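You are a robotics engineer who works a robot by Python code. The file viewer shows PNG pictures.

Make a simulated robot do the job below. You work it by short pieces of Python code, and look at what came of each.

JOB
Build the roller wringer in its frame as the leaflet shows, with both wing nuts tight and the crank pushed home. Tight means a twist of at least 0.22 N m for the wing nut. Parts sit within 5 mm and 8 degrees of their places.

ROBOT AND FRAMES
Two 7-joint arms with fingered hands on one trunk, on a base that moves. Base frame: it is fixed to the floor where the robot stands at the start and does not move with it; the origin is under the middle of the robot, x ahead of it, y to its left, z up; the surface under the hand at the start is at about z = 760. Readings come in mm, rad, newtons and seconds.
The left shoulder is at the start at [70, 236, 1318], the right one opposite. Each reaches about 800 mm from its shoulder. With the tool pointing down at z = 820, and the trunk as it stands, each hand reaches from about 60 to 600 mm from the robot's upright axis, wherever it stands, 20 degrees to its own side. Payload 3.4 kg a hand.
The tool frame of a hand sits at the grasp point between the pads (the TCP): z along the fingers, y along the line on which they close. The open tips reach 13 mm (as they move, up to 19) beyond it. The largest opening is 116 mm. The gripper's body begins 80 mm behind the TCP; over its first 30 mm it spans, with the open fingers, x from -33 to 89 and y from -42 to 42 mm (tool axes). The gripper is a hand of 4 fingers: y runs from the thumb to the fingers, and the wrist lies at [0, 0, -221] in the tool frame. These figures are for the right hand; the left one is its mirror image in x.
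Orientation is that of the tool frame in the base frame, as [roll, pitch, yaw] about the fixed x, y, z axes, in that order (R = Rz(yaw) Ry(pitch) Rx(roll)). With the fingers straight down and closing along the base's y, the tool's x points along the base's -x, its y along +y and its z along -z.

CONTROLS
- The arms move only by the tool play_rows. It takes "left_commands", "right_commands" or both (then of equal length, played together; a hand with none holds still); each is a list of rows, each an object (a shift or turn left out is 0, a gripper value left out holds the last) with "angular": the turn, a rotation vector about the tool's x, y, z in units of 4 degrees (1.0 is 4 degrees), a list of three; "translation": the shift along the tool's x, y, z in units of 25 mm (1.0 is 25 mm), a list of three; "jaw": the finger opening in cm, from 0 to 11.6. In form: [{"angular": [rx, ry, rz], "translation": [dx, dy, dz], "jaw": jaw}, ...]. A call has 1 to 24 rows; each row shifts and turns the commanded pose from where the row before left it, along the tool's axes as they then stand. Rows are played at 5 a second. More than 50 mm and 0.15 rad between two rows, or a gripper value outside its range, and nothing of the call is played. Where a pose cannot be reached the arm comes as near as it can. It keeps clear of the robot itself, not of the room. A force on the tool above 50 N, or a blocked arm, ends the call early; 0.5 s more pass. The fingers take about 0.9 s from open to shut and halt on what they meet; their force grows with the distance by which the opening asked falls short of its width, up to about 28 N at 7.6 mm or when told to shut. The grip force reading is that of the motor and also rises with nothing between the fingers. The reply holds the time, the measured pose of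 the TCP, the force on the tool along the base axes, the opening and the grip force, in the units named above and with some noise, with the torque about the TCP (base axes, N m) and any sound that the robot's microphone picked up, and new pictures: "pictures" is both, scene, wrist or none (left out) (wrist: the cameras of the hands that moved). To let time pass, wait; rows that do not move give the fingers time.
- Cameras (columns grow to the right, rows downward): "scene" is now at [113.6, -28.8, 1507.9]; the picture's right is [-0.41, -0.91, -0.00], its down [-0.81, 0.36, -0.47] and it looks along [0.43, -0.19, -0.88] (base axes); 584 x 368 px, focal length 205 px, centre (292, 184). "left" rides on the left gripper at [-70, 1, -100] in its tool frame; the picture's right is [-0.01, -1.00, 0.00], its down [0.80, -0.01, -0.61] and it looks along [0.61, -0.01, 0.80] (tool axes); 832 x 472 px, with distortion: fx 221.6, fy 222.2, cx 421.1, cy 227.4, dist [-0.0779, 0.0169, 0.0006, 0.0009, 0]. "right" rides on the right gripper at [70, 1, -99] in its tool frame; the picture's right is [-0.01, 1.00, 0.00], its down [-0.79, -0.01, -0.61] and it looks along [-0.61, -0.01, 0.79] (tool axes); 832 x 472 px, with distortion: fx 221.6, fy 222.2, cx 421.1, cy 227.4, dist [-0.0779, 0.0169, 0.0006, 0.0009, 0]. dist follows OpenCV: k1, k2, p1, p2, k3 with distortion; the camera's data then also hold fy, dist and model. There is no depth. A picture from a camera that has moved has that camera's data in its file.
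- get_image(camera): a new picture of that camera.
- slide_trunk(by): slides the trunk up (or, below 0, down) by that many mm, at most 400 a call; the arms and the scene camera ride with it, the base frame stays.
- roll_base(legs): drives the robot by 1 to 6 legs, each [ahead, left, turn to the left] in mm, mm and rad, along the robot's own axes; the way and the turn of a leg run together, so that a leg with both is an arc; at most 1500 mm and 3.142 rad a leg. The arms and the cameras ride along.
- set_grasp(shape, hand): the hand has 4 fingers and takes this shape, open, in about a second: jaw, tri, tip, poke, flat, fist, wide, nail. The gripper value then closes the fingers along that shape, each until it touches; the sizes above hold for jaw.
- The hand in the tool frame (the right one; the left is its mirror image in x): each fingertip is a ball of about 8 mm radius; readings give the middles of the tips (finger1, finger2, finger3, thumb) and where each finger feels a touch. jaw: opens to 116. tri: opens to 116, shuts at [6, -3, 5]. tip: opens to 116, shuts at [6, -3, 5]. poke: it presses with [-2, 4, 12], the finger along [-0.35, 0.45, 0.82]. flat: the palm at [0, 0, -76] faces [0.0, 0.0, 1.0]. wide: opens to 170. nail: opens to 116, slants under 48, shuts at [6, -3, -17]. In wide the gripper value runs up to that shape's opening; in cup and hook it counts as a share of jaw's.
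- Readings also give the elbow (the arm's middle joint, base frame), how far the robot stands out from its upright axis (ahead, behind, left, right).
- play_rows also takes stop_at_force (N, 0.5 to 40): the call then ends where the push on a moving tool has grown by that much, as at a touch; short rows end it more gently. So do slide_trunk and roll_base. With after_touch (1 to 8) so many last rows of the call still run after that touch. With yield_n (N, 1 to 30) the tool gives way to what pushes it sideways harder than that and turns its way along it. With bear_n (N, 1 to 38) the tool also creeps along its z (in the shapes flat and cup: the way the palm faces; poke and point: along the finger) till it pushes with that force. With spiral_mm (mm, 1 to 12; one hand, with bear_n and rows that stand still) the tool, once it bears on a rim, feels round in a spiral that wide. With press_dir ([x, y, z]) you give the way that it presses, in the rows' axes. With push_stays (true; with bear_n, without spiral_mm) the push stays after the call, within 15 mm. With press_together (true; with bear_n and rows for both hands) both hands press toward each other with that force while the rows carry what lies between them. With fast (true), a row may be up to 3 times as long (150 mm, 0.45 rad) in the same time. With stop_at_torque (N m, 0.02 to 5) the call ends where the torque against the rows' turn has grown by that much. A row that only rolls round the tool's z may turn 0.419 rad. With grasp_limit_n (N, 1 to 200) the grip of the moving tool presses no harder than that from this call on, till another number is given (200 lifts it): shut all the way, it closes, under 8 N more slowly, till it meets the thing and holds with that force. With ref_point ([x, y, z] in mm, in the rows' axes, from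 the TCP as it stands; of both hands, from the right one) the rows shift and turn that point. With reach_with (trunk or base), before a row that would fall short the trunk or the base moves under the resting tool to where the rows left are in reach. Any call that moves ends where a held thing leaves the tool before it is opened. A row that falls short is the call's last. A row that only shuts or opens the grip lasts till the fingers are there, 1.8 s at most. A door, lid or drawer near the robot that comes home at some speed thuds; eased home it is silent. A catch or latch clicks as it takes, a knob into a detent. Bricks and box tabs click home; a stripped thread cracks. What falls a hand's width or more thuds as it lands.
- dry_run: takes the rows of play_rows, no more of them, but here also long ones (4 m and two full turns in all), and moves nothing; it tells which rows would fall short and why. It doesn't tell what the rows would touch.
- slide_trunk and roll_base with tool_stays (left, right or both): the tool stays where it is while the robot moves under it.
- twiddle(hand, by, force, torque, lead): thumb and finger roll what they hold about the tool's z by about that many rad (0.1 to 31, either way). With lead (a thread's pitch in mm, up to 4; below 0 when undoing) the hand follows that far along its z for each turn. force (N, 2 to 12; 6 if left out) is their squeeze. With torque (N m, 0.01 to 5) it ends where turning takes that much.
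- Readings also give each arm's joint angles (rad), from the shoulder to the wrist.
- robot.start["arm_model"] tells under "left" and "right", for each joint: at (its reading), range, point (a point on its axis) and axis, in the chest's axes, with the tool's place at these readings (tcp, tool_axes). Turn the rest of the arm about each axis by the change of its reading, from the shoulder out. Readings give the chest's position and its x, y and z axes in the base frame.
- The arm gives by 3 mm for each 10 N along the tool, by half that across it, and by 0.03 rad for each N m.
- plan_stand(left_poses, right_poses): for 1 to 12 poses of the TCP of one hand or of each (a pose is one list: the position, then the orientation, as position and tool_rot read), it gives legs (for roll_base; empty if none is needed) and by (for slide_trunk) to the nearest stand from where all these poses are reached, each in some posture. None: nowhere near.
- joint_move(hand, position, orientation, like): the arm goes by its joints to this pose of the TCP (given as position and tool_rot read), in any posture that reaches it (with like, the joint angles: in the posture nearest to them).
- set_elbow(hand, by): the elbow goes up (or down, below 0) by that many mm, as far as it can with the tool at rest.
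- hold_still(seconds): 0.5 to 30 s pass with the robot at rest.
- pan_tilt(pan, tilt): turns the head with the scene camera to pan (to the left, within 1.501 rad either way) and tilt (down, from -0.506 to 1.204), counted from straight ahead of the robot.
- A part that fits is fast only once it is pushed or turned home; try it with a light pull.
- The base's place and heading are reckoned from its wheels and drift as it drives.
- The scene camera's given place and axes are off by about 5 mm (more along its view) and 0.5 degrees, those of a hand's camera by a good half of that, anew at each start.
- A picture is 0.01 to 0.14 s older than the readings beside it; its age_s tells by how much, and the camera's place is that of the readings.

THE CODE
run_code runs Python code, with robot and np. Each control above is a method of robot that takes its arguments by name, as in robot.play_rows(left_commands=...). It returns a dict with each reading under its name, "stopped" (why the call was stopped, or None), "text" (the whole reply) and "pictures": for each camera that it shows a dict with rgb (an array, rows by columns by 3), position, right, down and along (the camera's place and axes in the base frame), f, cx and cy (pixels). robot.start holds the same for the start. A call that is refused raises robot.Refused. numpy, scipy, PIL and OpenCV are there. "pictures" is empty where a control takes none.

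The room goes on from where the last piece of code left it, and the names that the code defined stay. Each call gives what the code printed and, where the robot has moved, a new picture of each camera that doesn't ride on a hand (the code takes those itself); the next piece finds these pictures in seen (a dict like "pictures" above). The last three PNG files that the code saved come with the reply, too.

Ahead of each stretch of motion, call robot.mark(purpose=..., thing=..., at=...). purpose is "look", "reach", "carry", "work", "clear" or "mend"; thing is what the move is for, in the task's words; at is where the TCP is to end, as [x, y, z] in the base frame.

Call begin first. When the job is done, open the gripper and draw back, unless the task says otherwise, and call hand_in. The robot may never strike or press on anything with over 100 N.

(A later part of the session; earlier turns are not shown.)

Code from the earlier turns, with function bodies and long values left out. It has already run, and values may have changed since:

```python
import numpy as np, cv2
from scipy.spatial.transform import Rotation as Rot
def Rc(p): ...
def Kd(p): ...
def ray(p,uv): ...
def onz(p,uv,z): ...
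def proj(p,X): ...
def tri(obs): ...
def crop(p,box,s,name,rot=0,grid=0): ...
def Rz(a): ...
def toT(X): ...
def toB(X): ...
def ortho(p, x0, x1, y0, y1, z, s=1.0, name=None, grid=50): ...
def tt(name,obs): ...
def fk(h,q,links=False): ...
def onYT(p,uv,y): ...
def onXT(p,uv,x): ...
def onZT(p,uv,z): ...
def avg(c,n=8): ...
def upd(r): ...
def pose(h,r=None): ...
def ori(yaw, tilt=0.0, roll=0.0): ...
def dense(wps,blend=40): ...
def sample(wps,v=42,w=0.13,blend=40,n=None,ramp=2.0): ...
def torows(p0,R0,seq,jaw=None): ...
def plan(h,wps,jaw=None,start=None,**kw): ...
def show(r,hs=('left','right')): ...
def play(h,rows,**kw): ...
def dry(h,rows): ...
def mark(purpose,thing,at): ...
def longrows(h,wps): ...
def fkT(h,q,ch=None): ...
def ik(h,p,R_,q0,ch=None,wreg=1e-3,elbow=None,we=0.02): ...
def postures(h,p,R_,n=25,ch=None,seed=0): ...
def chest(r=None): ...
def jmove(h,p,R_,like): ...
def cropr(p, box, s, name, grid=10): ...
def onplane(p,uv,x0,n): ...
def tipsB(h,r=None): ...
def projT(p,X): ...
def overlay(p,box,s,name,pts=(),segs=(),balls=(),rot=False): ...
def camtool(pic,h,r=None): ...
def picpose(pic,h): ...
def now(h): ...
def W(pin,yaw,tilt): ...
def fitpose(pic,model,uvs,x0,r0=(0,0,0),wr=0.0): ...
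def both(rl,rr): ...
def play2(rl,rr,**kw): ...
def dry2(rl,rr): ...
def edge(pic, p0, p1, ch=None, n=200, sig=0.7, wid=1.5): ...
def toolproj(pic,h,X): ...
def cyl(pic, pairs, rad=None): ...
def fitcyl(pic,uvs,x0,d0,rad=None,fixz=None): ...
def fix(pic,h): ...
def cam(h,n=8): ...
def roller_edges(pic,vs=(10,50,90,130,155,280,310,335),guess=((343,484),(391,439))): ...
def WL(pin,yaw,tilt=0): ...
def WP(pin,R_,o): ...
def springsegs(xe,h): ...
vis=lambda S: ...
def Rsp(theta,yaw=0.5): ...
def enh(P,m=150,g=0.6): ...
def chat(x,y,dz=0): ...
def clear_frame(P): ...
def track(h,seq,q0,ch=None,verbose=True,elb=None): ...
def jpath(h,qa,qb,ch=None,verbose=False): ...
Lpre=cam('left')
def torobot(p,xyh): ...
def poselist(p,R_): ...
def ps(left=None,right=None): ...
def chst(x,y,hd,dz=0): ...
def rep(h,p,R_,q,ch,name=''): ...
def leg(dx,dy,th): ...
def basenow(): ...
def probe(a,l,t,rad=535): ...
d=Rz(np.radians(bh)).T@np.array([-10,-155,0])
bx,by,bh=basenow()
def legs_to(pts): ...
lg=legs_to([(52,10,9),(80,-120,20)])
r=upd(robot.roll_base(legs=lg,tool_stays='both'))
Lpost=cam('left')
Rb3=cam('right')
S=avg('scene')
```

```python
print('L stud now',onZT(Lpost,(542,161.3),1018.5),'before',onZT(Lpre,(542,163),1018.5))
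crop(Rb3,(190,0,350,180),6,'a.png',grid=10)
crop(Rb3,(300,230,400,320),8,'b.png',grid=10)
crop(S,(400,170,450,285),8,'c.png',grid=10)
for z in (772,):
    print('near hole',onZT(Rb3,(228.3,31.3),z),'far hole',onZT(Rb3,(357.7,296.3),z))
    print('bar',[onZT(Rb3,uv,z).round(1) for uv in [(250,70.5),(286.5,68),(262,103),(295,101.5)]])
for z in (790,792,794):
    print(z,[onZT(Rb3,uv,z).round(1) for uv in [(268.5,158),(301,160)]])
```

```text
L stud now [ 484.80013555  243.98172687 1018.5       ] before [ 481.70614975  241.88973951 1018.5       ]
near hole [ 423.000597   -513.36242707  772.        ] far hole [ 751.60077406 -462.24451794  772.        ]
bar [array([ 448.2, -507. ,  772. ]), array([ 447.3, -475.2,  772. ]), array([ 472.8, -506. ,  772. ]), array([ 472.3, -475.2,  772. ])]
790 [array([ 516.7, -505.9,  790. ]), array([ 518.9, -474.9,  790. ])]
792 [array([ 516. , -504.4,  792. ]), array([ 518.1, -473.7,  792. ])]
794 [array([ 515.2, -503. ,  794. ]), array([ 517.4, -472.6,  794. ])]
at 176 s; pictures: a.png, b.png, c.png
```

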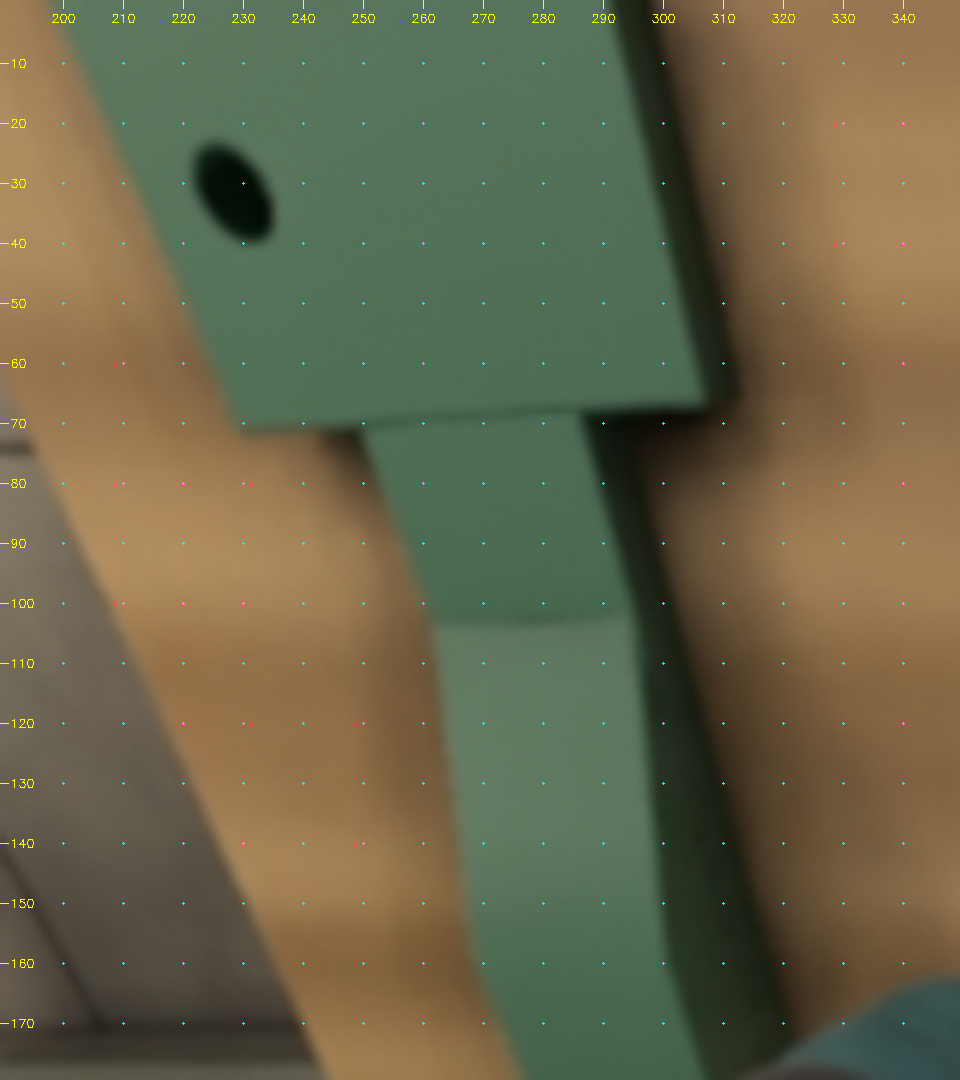

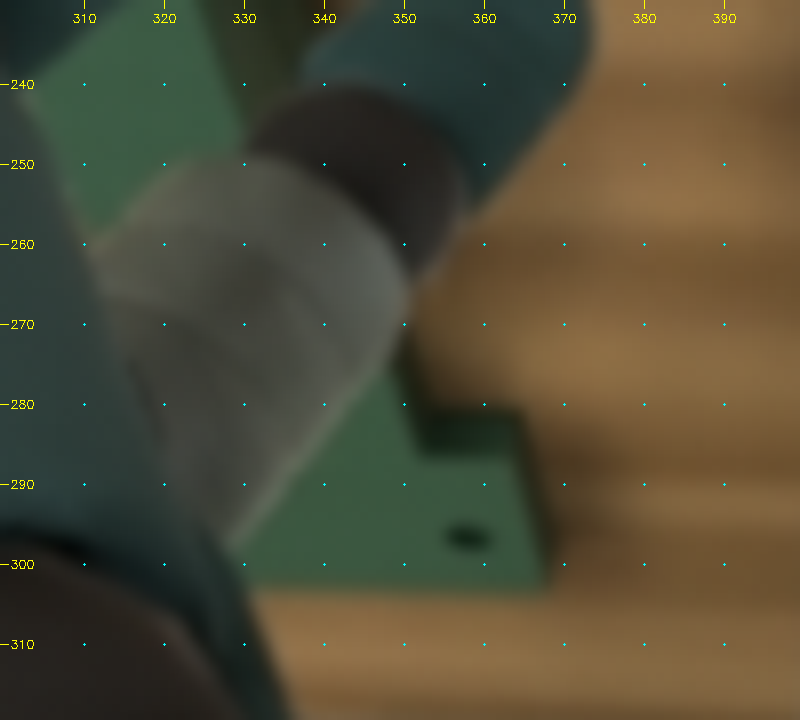

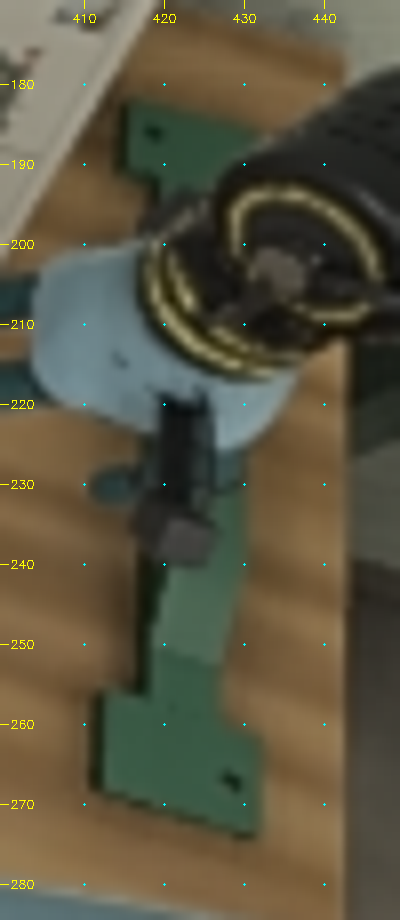

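```python
Rb=ori(1.8)
rows=plan('right',[(np.array([580,-478,862.]),Rb),(np.array([587.3,-487.5,822.]),Rb)],blend=30)
rr=dry('right',rows+plan('right',[(np.array([587.3,-487.5,781.]),Rb)],start=(np.array([587.3,-487.5,822.]),Rb)))
if 'every row' in rr['text']:
    mark('reach','bridge',[587.3,-487.5,781])
    r=play('right',rows)
    Rb4=cam('right'); crop(Rb4,(200,0,640,350),3,'a.png',grid=20); print(now('right'))
```

```text
9 rows: every row is in reach
right fingertips at the last pose, as now bent (base frame): [[334.0, -646.0, 776.0], [369.0, -661.0, 777.0], [343.0, -725.0, 777.0], [308.0, -711.0, 776.0]]
t 177.9 stopped: None
right pos [ 586.2 -488.8  824. ] z [ 0.001 -0.005 -1.   ] y [-0.031  1.    -0.005] F [ 0.3 -0.3 -0.8] M [-0.02 -0.03  0.04] open 54.0 grip 0.1
  tips [[18.6, 34.7, 4.8], [-18.6, 34.4, 3.7], [-18.3, -34.6, 4.0], [17.8, -35.1, 5.2]] q [0.105, 1.056, -0.592, 1.168, -1.939, 0.977, 1.78] elbow [ 337. -521. 1220.]
  | right joints allow a turn about the tool's z of: [1.222, -4.712]
  | trunk travel left (down, up): [-875.0, 65.0]
  | stops so far: 3
(array([ 584.23097487, -488.35289372,  823.88683951]), array([[-0.99967974, -0.02524753,  0.001729  ],
       [-0.02525014,  0.99968004, -0.00150249],
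       [-0.00169052, -0.00154567, -0.99999738]]))
at 178 s; pictures: scene, a.png
```

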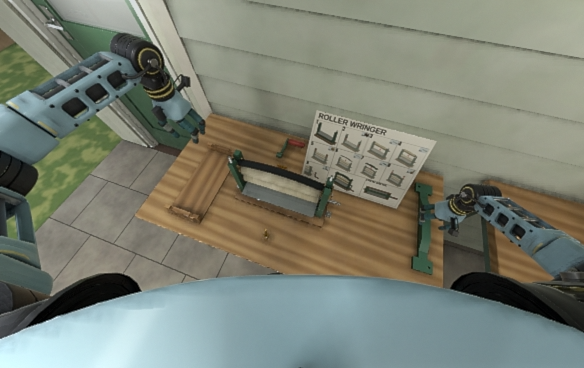

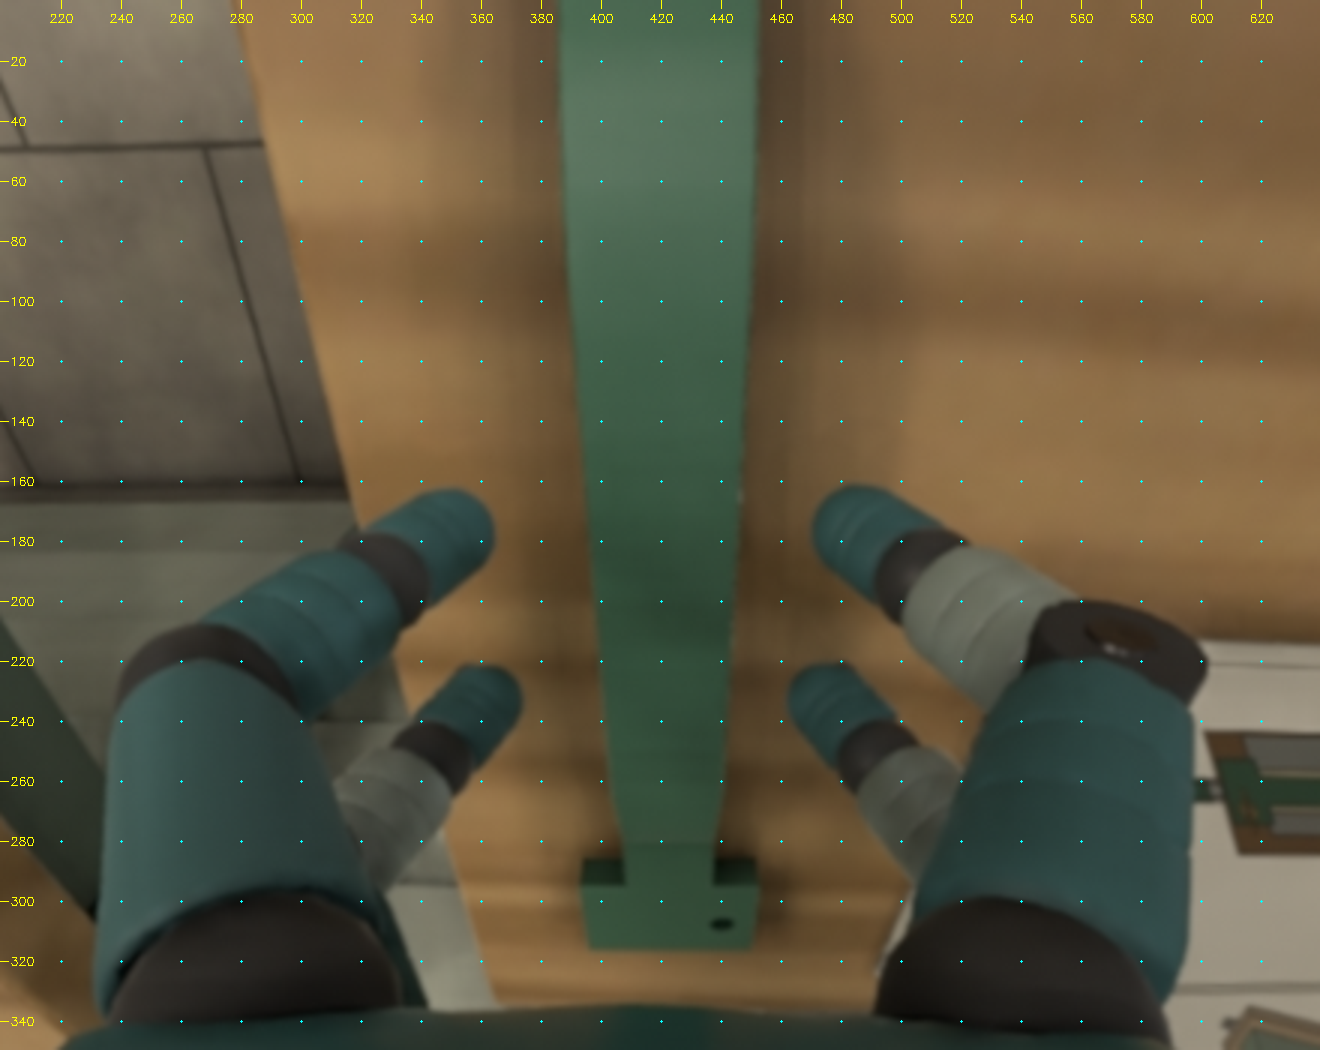

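```python
pn,Rn=now('right')
pts={'far hole':onZT(Rb4,(440.2,307.5),772),'padL':onZT(Rb4,(452.5,294.5),772),'padR':onZT(Rb4,(393.3,294.5),772),'endL':onZT(Rb4,(450,316),772),'endR':onZT(Rb4,(395.5,316),772),'footL':onZT(Rb4,(451.3,285.5),760),'footR':onZT(Rb4,(393.5,285.5),760)}
for k,v in pts.items(): print(k,v.round(1))
g=Rb4['f32']; gg=g[...,1]-g[...,0]
for v in (80,120,160,200,240):
    row=gg[v-2:v+3].mean(0); 
    def cr(a,b):
        seg=row[a:b]; mid=(seg[:3].mean()+seg[-3:].mean())/2; i=np.where(np.diff(np.sign(seg-mid)))[0][0]; return a+i+(mid-seg[i])/(seg[i+1]-seg[i])
    uL=cr(380,412); uR=cr(434,460)
    A,B=onZT(Rb4,(uL,v),792),onZT(Rb4,(uR,v),792); m=(A+B)/2
    print(v,round(uL,1),round(uR,1),m.round(1),'w',round(np.linalg.norm(A-B),1),'tool',(Rn.T@(m-pn)).round(1))
```

```text
far hole [ 750.5 -461.1  772. ]
padL [ 724.7 -449.3  772. ]
padR [ 726.1 -515.3  772. ]
endL [ 769.1 -447.5  772. ]
endR [ 770.7 -515.4  772. ]
footL [ 724.2 -449.4  760. ]
footR [ 725.6 -516.2  760. ]
80 387.9 450.9 [ 523.7 -488.9  792. ] w 31.5 tool [60.6  1.  31.8]
120 391.1 448.7 [ 542.7 -488.3  792. ] w 31.4 tool [41.6  1.1 31.8]
160 394.3 446.5 [ 565.2 -487.6  792. ] w 31.3 tool [19.   1.2 31.9]
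200 397.6 444.2 [ 592.9 -486.8  792. ] w 31.4 tool [-8.7  1.3 31.9]
240 401.1 441.9 [ 628.3 -485.7  792. ] w 31.4 tool [-44.    1.6  32. ]
at 178 s; pictures: none, as the robot has not moved
```

```python
def rel(h,ds,jaw=None,dR=None):
    # rows from cumulative T-frame offsets (and optional cumulative T-frame rotation vectors, degrees)
    p0,R0=pose(h)
    seq=[(p0+np.array(d,float),(Rot.from_rotvec(np.radians(dR[i])).as_matrix() if dR is not None else np.eye(3))@R0) for i,d in enumerate(ds)]
    return torows(p0,R0,seq,jaw)
rows=rel('right',[(0.7,0.8,-8),(1.3,1.2,-22),(1.4,1.2,-35),(1.4,1.2,-42)],jaw=[5.2,4.8,4.4,4.2],dR=[(0,0,.1),(0,0,.2),(0,0,.2),(0,0,.2)])
r=play('right',rows)
print(now('right')[0])
r=play('right',[{'jaw':0.0}])
Rb5=cam('right'); crop(Rb5,(200,0,640,350),3,'a.png',grid=20); print(now('right'))
```

```text
t 179.2 stopped: None
right pos [ 587.9 -486.8  781.3] z [-0.001 -0.004 -1.   ] y [-0.031  1.    -0.004] F [-0.5  0.7  0.5] M [ 0.01 -0.02  0.02] open 41.0 grip 0.0
  tips [[18.4, 28.7, 5.1], [-18.8, 28.8, 5.2], [-18.9, -29.1, 5.5], [17.9, -29.5, 5.7]] q [0.204, 0.899, -0.628, 0.916, -1.97, 0.927, 1.653] elbow [ 347. -486. 1193.]
  | right joints allow a turn about the tool's z of: [1.396, -4.712]
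  | trunk travel left (down, up): [-875.0, 65.0]
  | stops so far: 3
[ 586.85665531 -488.7253651   780.76544333]
t 180.6 stopped: None
right pos [ 587.5 -488.3  779.5] z [ 0.001 -0.004 -1.   ] y [-0.033  0.999 -0.004] F [-0.5 -0.3  0.6] M [ 0.05 -0.08  0.08] open 26.5 grip 28.0
  tips [[18.5, 22.5, 4.2], [-19.1, 21.9, 3.8], [-18.9, -18.4, 3.8], [17.7, -19.2, 3.8]] q [0.202, 0.897, -0.628, 0.916, -1.969, 0.923, 1.649] elbow [ 348. -485. 1192.]
  | left_mean force: [0.0, 0.15, 0.08]
  | right_mean force: [-0.09, -0.09, 0.04]
  | right_touch: [[19.0, 17.2, 4.0], [-19.2, 18.5, 4.3], [-18.9, -14.2, 4.3], [18.4, -14.1, 3.8]]
  | right joints allow a turn about the tool's z of: [1.396, -4.712]
  | trunk travel left (down, up): [-875.0, 65.0]
  | stops so far: 3
(array([ 586.56653304, -487.88416119,  780.36320643]), array([[-9.99558541e-01, -2.96787830e-02,  1.37620731e-03],
       [-2.96795687e-02,  9.99559311e-01, -5.54042833e-04],
       [-1.35915752e-03, -5.94643485e-04, -9.99998900e-01]]))
at 181 s; pictures: scene, a.png
```

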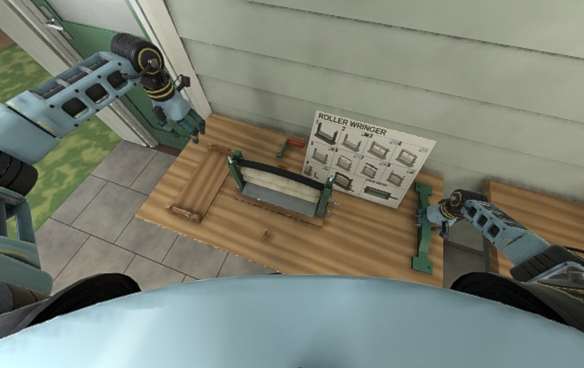

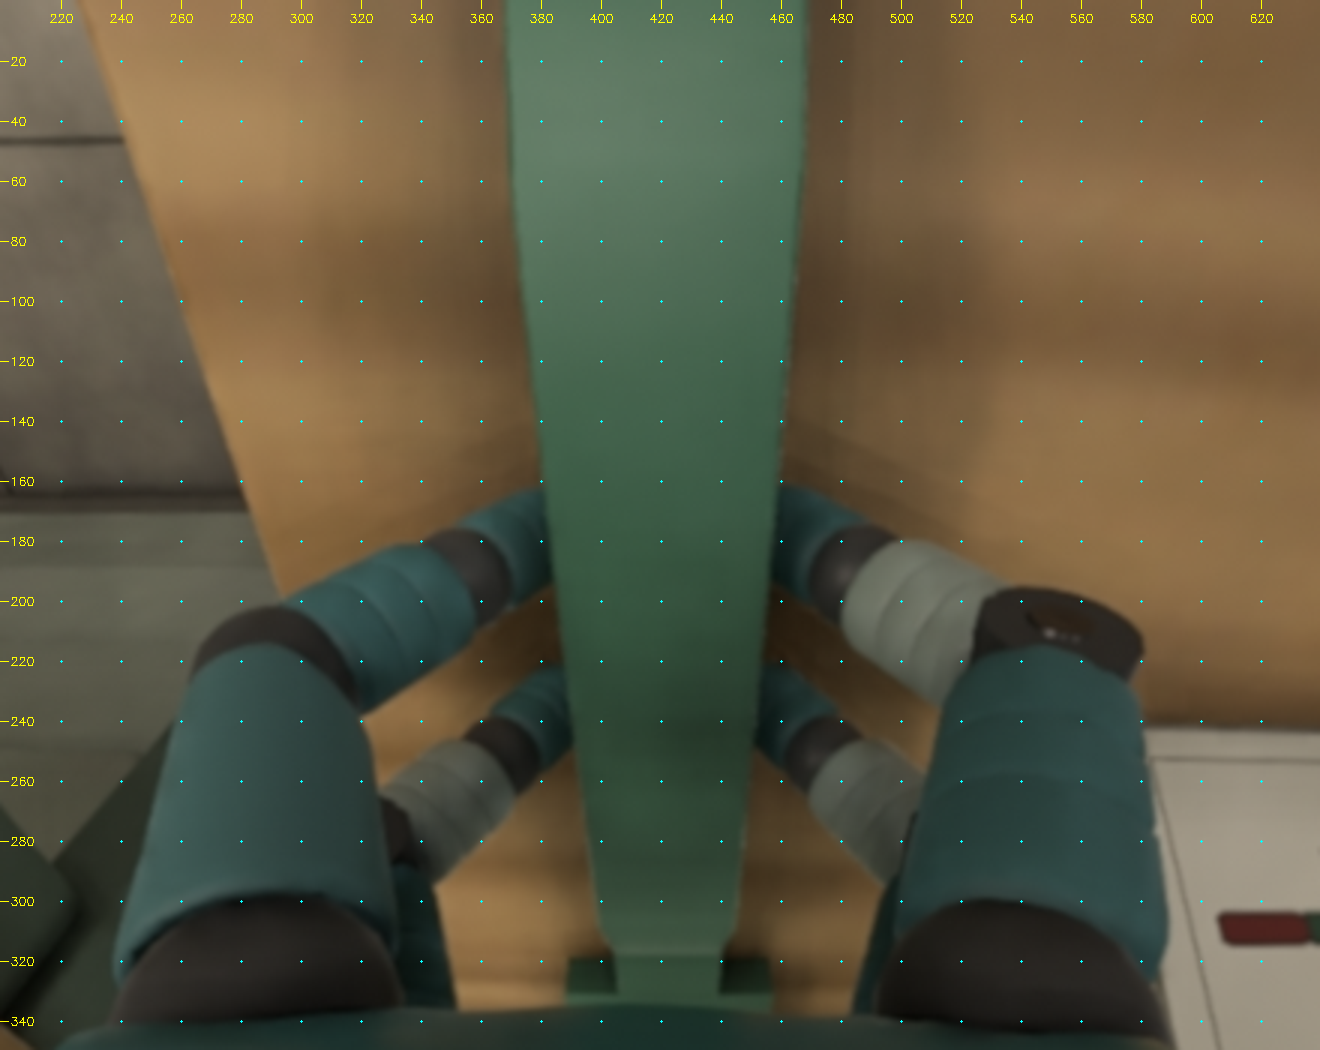

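```python
BR=np.array([[x,y,z] for x in(-188,-140,140,188) for y in(-34,34) for z in (20.5,8)]+[[x,y,20.5] for x in(-100,-50,0,50,100) for y in(-16,16)],float)
def clear_leaf(P):
    A=np.array([625,760.]);B=np.array([775,1022.]); d=(B-A)/np.linalg.norm(B-A)
    xz=P[:,[0,2]]; t=np.clip((xz-A)@d,0,np.linalg.norm(B-A)); dist=np.linalg.norm(xz-(A+t[:,None]*d),axis=1)
    behind=((xz-A)@np.array([d[1],-d[0]])>0)&(xz[:,1]<1022); dist[behind]=0
    dy=np.maximum(np.maximum(-385-P[:,1],P[:,1]-35),0); return np.hypot(dist,dy).min()
p0,R0=pose('right')
lift=(np.array([586,-488,815.]),R0)
wps=[(np.array([575,-488,870.]),ori(3)),(np.array([535,-470,975.]),ori(18)),(np.array([520,-370,1065.]),ori(62)),(np.array([510,-190,1072.]),ori(90)),(np.array([505,79,1062.]),ori(90))]
seq=sample([lift]+wps,blend=60)
for p,R_ in seq:
    P=p+BR@R_.T; print(p.round(),round(clear_frame(P)),round(clear_leaf(P)))
rows_l=plan('right',[lift],v=18); rows_c=torows(*lift,seq)
print(len(rows_l),len(rows_c)); dry('right',rows_l[:0]+torows(p0,R0,[lift])+rows_c[:23])
```

```text
[ 584. -488.  825.] 319 62
[ 578. -488.  855.] 317 60
[ 565. -483.  894.] 322 45
[ 551. -477.  932.] 313 20
[ 539. -463.  969.] 288 21
[ 534. -451.  987.] 262 29
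[ 531. -438. 1003.] 238 38
[ 528. -423. 1018.] 201 57
[ 525. -406. 1032.] 163 77
[ 523. -387. 1045.] 124 99
[ 521. -366. 1055.] 87 121
[ 518. -331. 1065.] 44 146
[ 516. -290. 1068.] 28 166
[ 513. -249. 1070.] 29 186
[ 511. -208. 1071.] 30 204
[ 510. -167. 1071.] 30 215
[ 509. -126. 1070.] 29 215
[ 508.  -85. 1068.] 28 215
[ 507.  -44. 1067.] 26 215
[ 507.   -3. 1065.] 25 215
[ 506.   38. 1064.] 23 215
[ 505.   69. 1062.] 22 215
[ 505.   79. 1062.] 22 214
4 23
24 rows: every row is in reach
right fingertips at the last pose, as now bent (base frame): [[465.0, -142.0, 1061.0], [480.0, -107.0, 1061.0], [518.0, -124.0, 1061.0], [503.0, -158.0, 1061.0]]
at 181 s; pictures: scene
```

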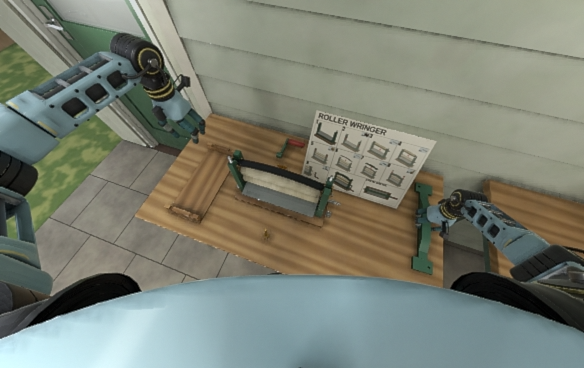

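```python
mark('carry','bridge',[506,79,1010])
r=play('right',rows_l)
Rb6=cam('right'); crop(Rb6,(340,260,500,345),8,'a.png',grid=10); crop(Rb5,(340,260,500,345),8,'b.png',grid=10); print(now('right'))
```

```text
t 182.7 stopped: None
right pos [ 585.3 -489.6  816.1] z [-0.001 -0.004 -1.   ] y [-0.031  1.    -0.004] F [ 0.5 -0.9 -6.9] M [0.01 0.02 0.01] open 27.4 grip 27.8
  tips [[18.5, 22.5, 4.2], [-19.1, 21.9, 3.8], [-18.9, -18.4, 3.8], [17.7, -19.2, 3.8]] q [0.117, 1.035, -0.602, 1.14, -1.943, 0.969, 1.766] elbow [ 336. -519. 1219.]
  | right_touch: [[19.5, 18.5, 4.3], [-19.1, 17.8, 4.7], [-18.9, -13.8, 4.6], [17.6, -13.5, 3.9]]
  | right joints allow a turn about the tool's z of: [1.222, -4.712]
  | trunk travel left (down, up): [-875.0, 65.0]
  | stops so far: 3
(array([ 584.92790314, -488.36028913,  817.47089615]), array([[-9.99595476e-01, -2.84054455e-02, -1.41948096e-03],
       [-2.84046309e-02,  9.99596332e-01, -5.90794186e-04],
       [ 1.43568973e-03, -5.50235363e-04, -9.99998818e-01]]))
at 183 s; pictures: scene, a.png, b.png
```

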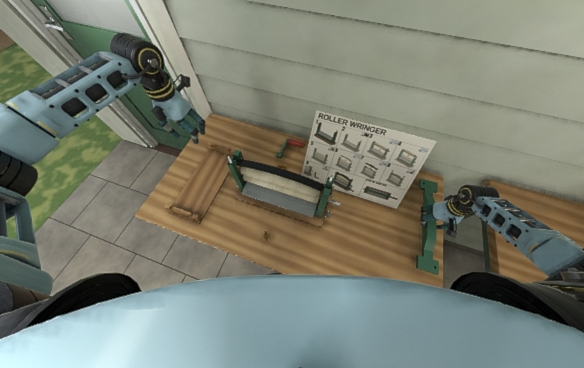

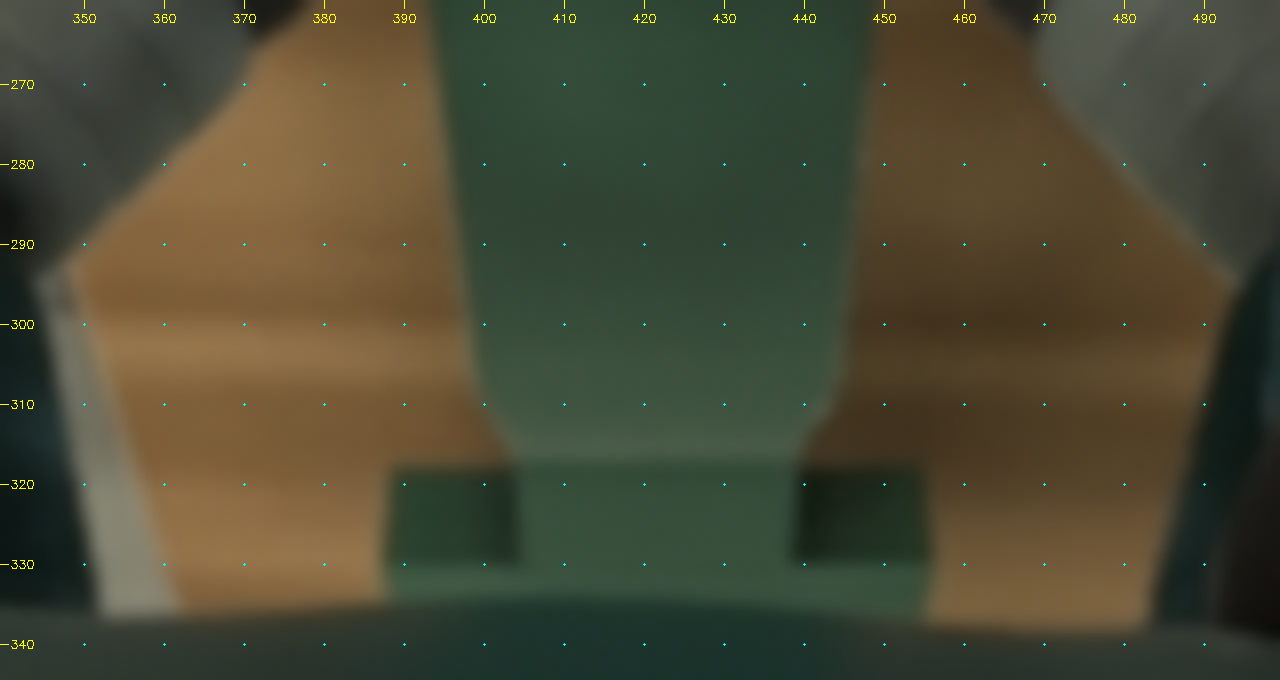

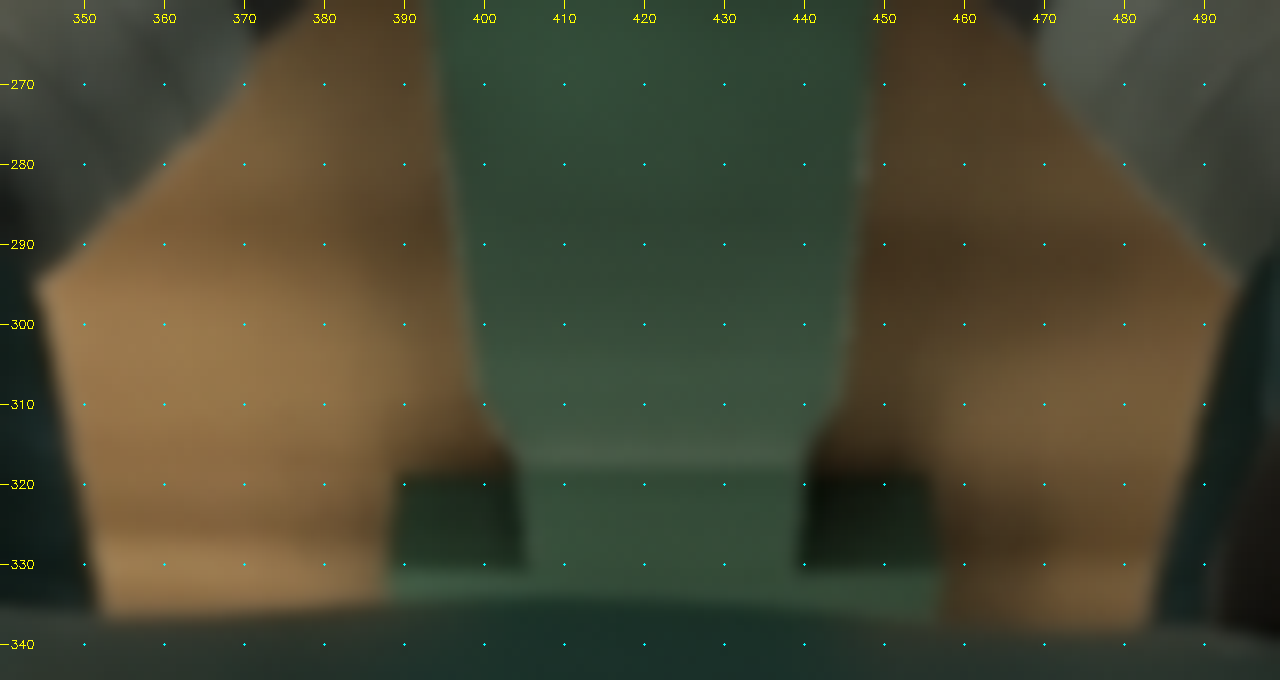

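```python
wps=[(np.array([570,-490,870.]),ori(2)),(np.array([528,-475,980.]),ori(12)),(np.array([520,-375,1070.]),ori(60)),(np.array([510,-190,1076.]),ori(90)),(np.array([505.5,78.5,1062.]),ori(90))]
seq=sample([lift]+wps,blend=60,n=24)
print([ (round(clear_frame(p+BR@R_.T)),round(clear_leaf(p+BR@R_.T))) for p,R_ in seq])
rows_c=torows(*lift,seq); rr=dry('right',rows_c)
if 'every row' in rr['text']:
    r=play('right',rows_c)
    Rb7=cam('right'); Lb7=cam('left'); Sb7=avg('scene',16)
    crop(Rb7,(100,0,740,350),2,'a.png',grid=20); crop(Lb7,(460,40,720,240),5,'b.png',grid=20); crop(Sb7,(210,120,370,230),8,'c.png',grid=10); print(now('right'))
```

```text
[(319, 63), (318, 64), (321, 55), (318, 39), (307, 23), (284, 39), (260, 38), (233, 50), (196, 66), (160, 85), (123, 105), (88, 125), (46, 148), (32, 168), (34, 188), (34, 207), (34, 216), (32, 216), (30, 216), (28, 215), (26, 215), (24, 215), (22, 214), (22, 214)]
24 rows: every row is in reach
right fingertips at the last pose, as now bent (base frame): [[465.0, -142.0, 1061.0], [481.0, -108.0, 1061.0], [518.0, -124.0, 1061.0], [503.0, -158.0, 1061.0]]
t 190.1 stopped: None
right pos [ 505.3   75.  1065.2] z [-0.002  0.002 -1.   ] y [-1.    -0.002  0.002] F [ 0.1  0.7 -7.9] M [-0.   -0.02 -0.02] open 26.7 grip 28.6
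  tips [[18.5, 22.5, 4.2], [-19.1, 21.9, 3.8], [-18.9, -18.4, 3.8], [17.7, -19.2, 3.8]] q [1.211, 0.105, -1.368, 1.358, -1.957, 1.639, 1.545] elbow [ 466. -232. 1277.]
  | right_touch: [[18.4, 17.9, 4.4], [-19.3, 17.2, 3.8], [-18.6, -14.7, 4.0], [17.4, -14.1, 4.0]]
  | right joints allow a turn about the tool's z of: [1.571, -4.538]
  | trunk travel left (down, up): [-875.0, 65.0]
  | stops so far: 3
(array([ 506.02580092,   75.70813793, 1066.46633504]), array([[-0.00294947, -0.99999456, -0.00147635],
       [-0.99998632,  0.00294306,  0.00432416],
       [-0.00431979,  0.00148908, -0.99998956]]))
at 190 s; pictures: scene, a.png, b.png, c.png
```

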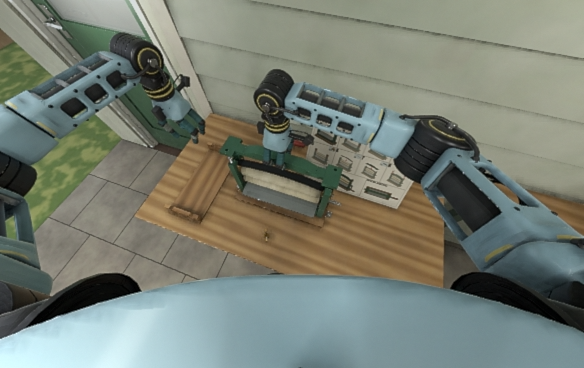

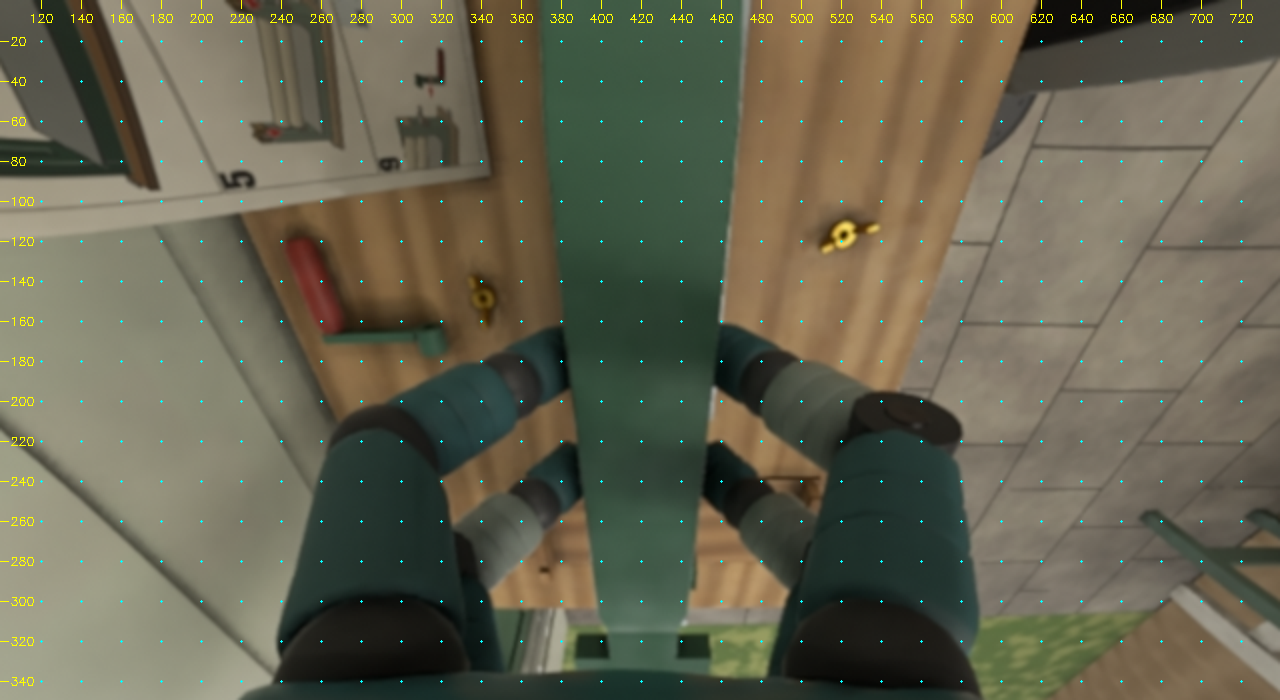

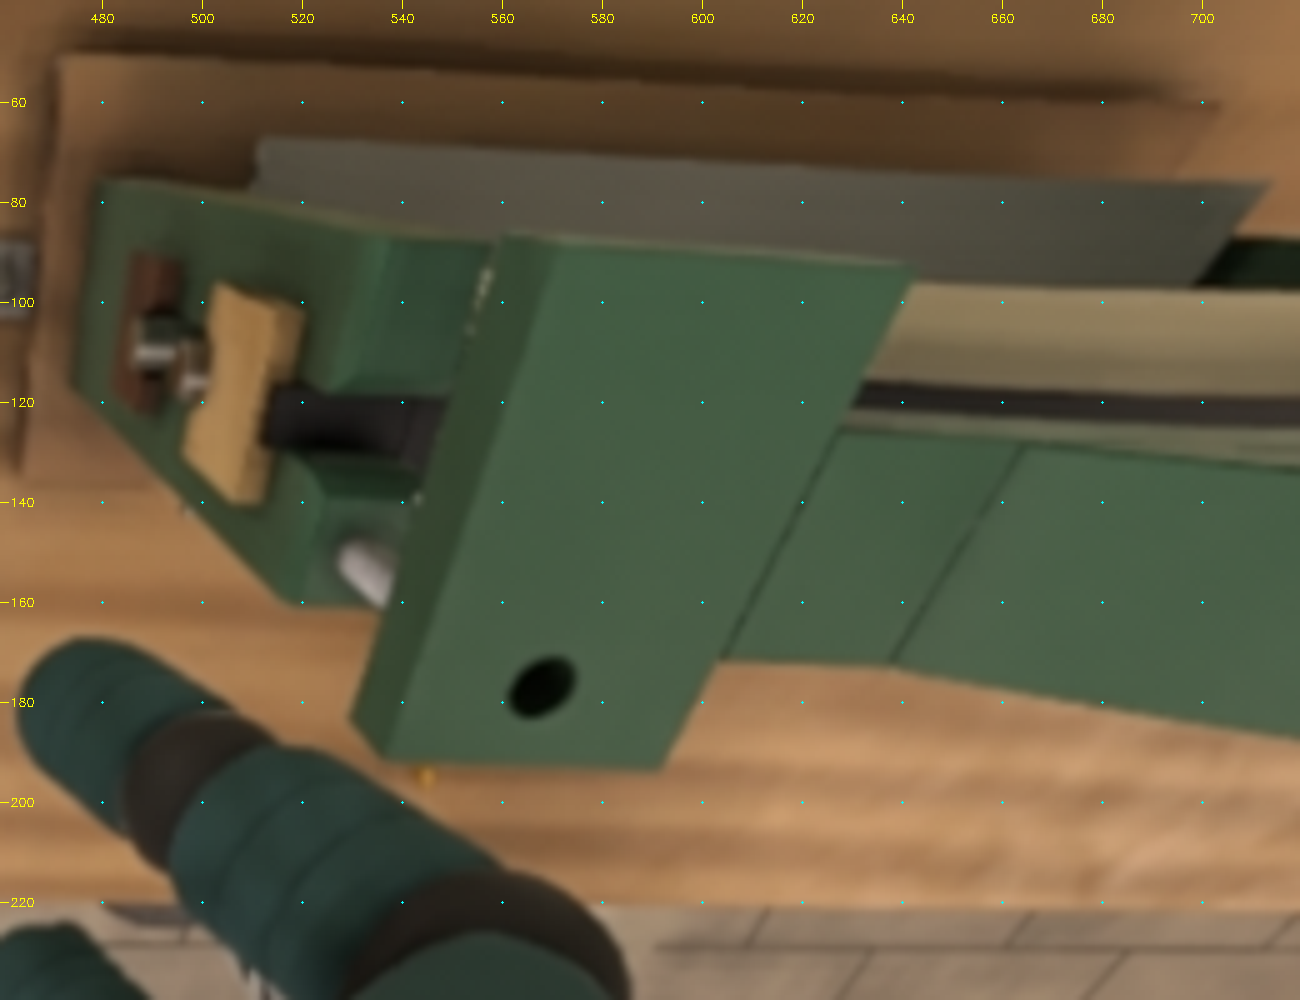

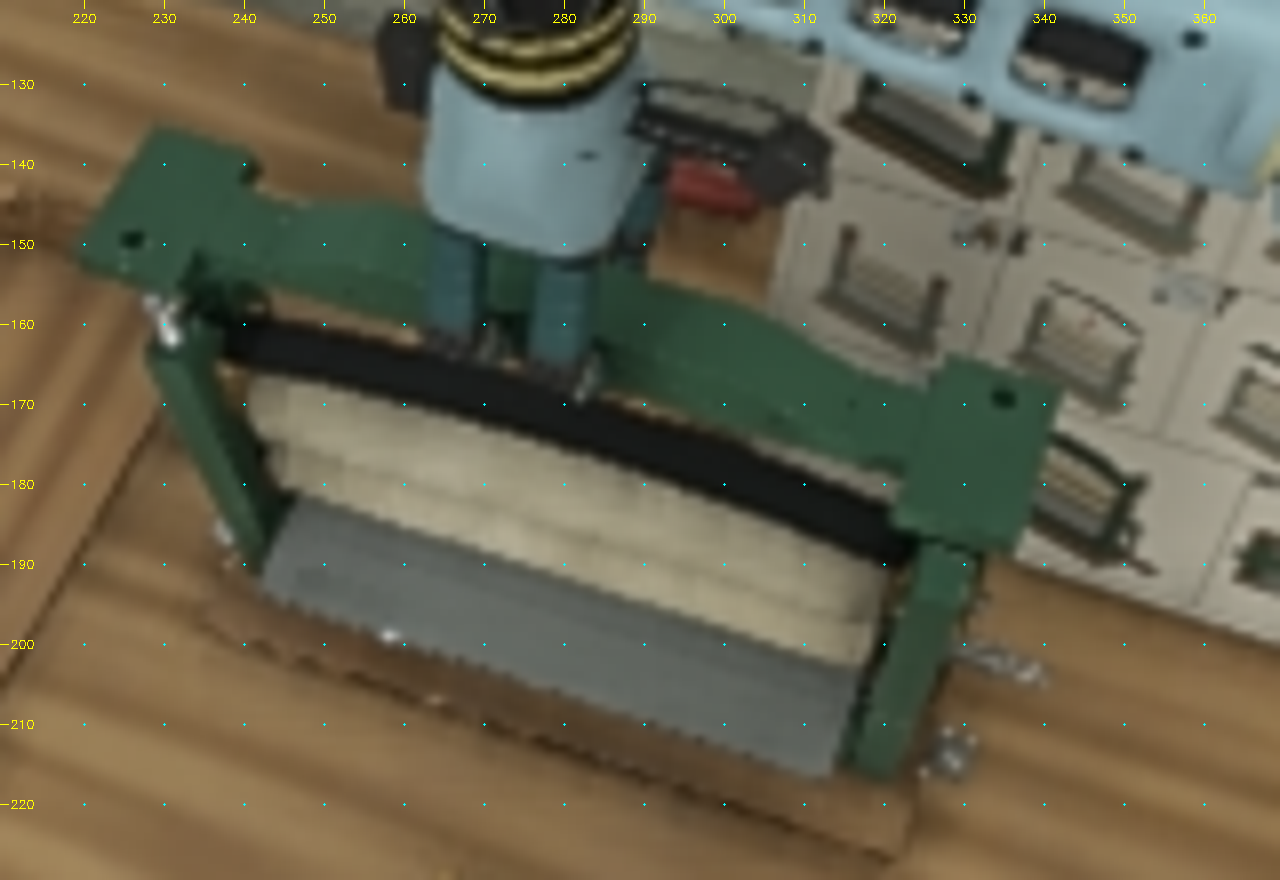

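```python
crop(enh(Lpost,180,0.7),(505,80,575,172),12,'a.png',grid=5)
crop(enh(Lb7,150,0.7),(515,75,655,205),9,'b.png',grid=5)
crop(enh(S,180,0.7),(215,140,350,215),10,'c.png',grid=5)
print(toT(Lpost['position']),toT(Lb7['position']),toT(S['position']),toT(Sb7['position']))
```

```text
[ 549.35904502  347.99089008 1198.7003844 ] [ 548.76424595  350.57037039 1197.80678859] [ 190.68901072  -77.99327657 1558.1       ] [ 192.09285986  -74.74532219 1557.4       ]
at 190 s; pictures: a.png, b.png, c.png
```

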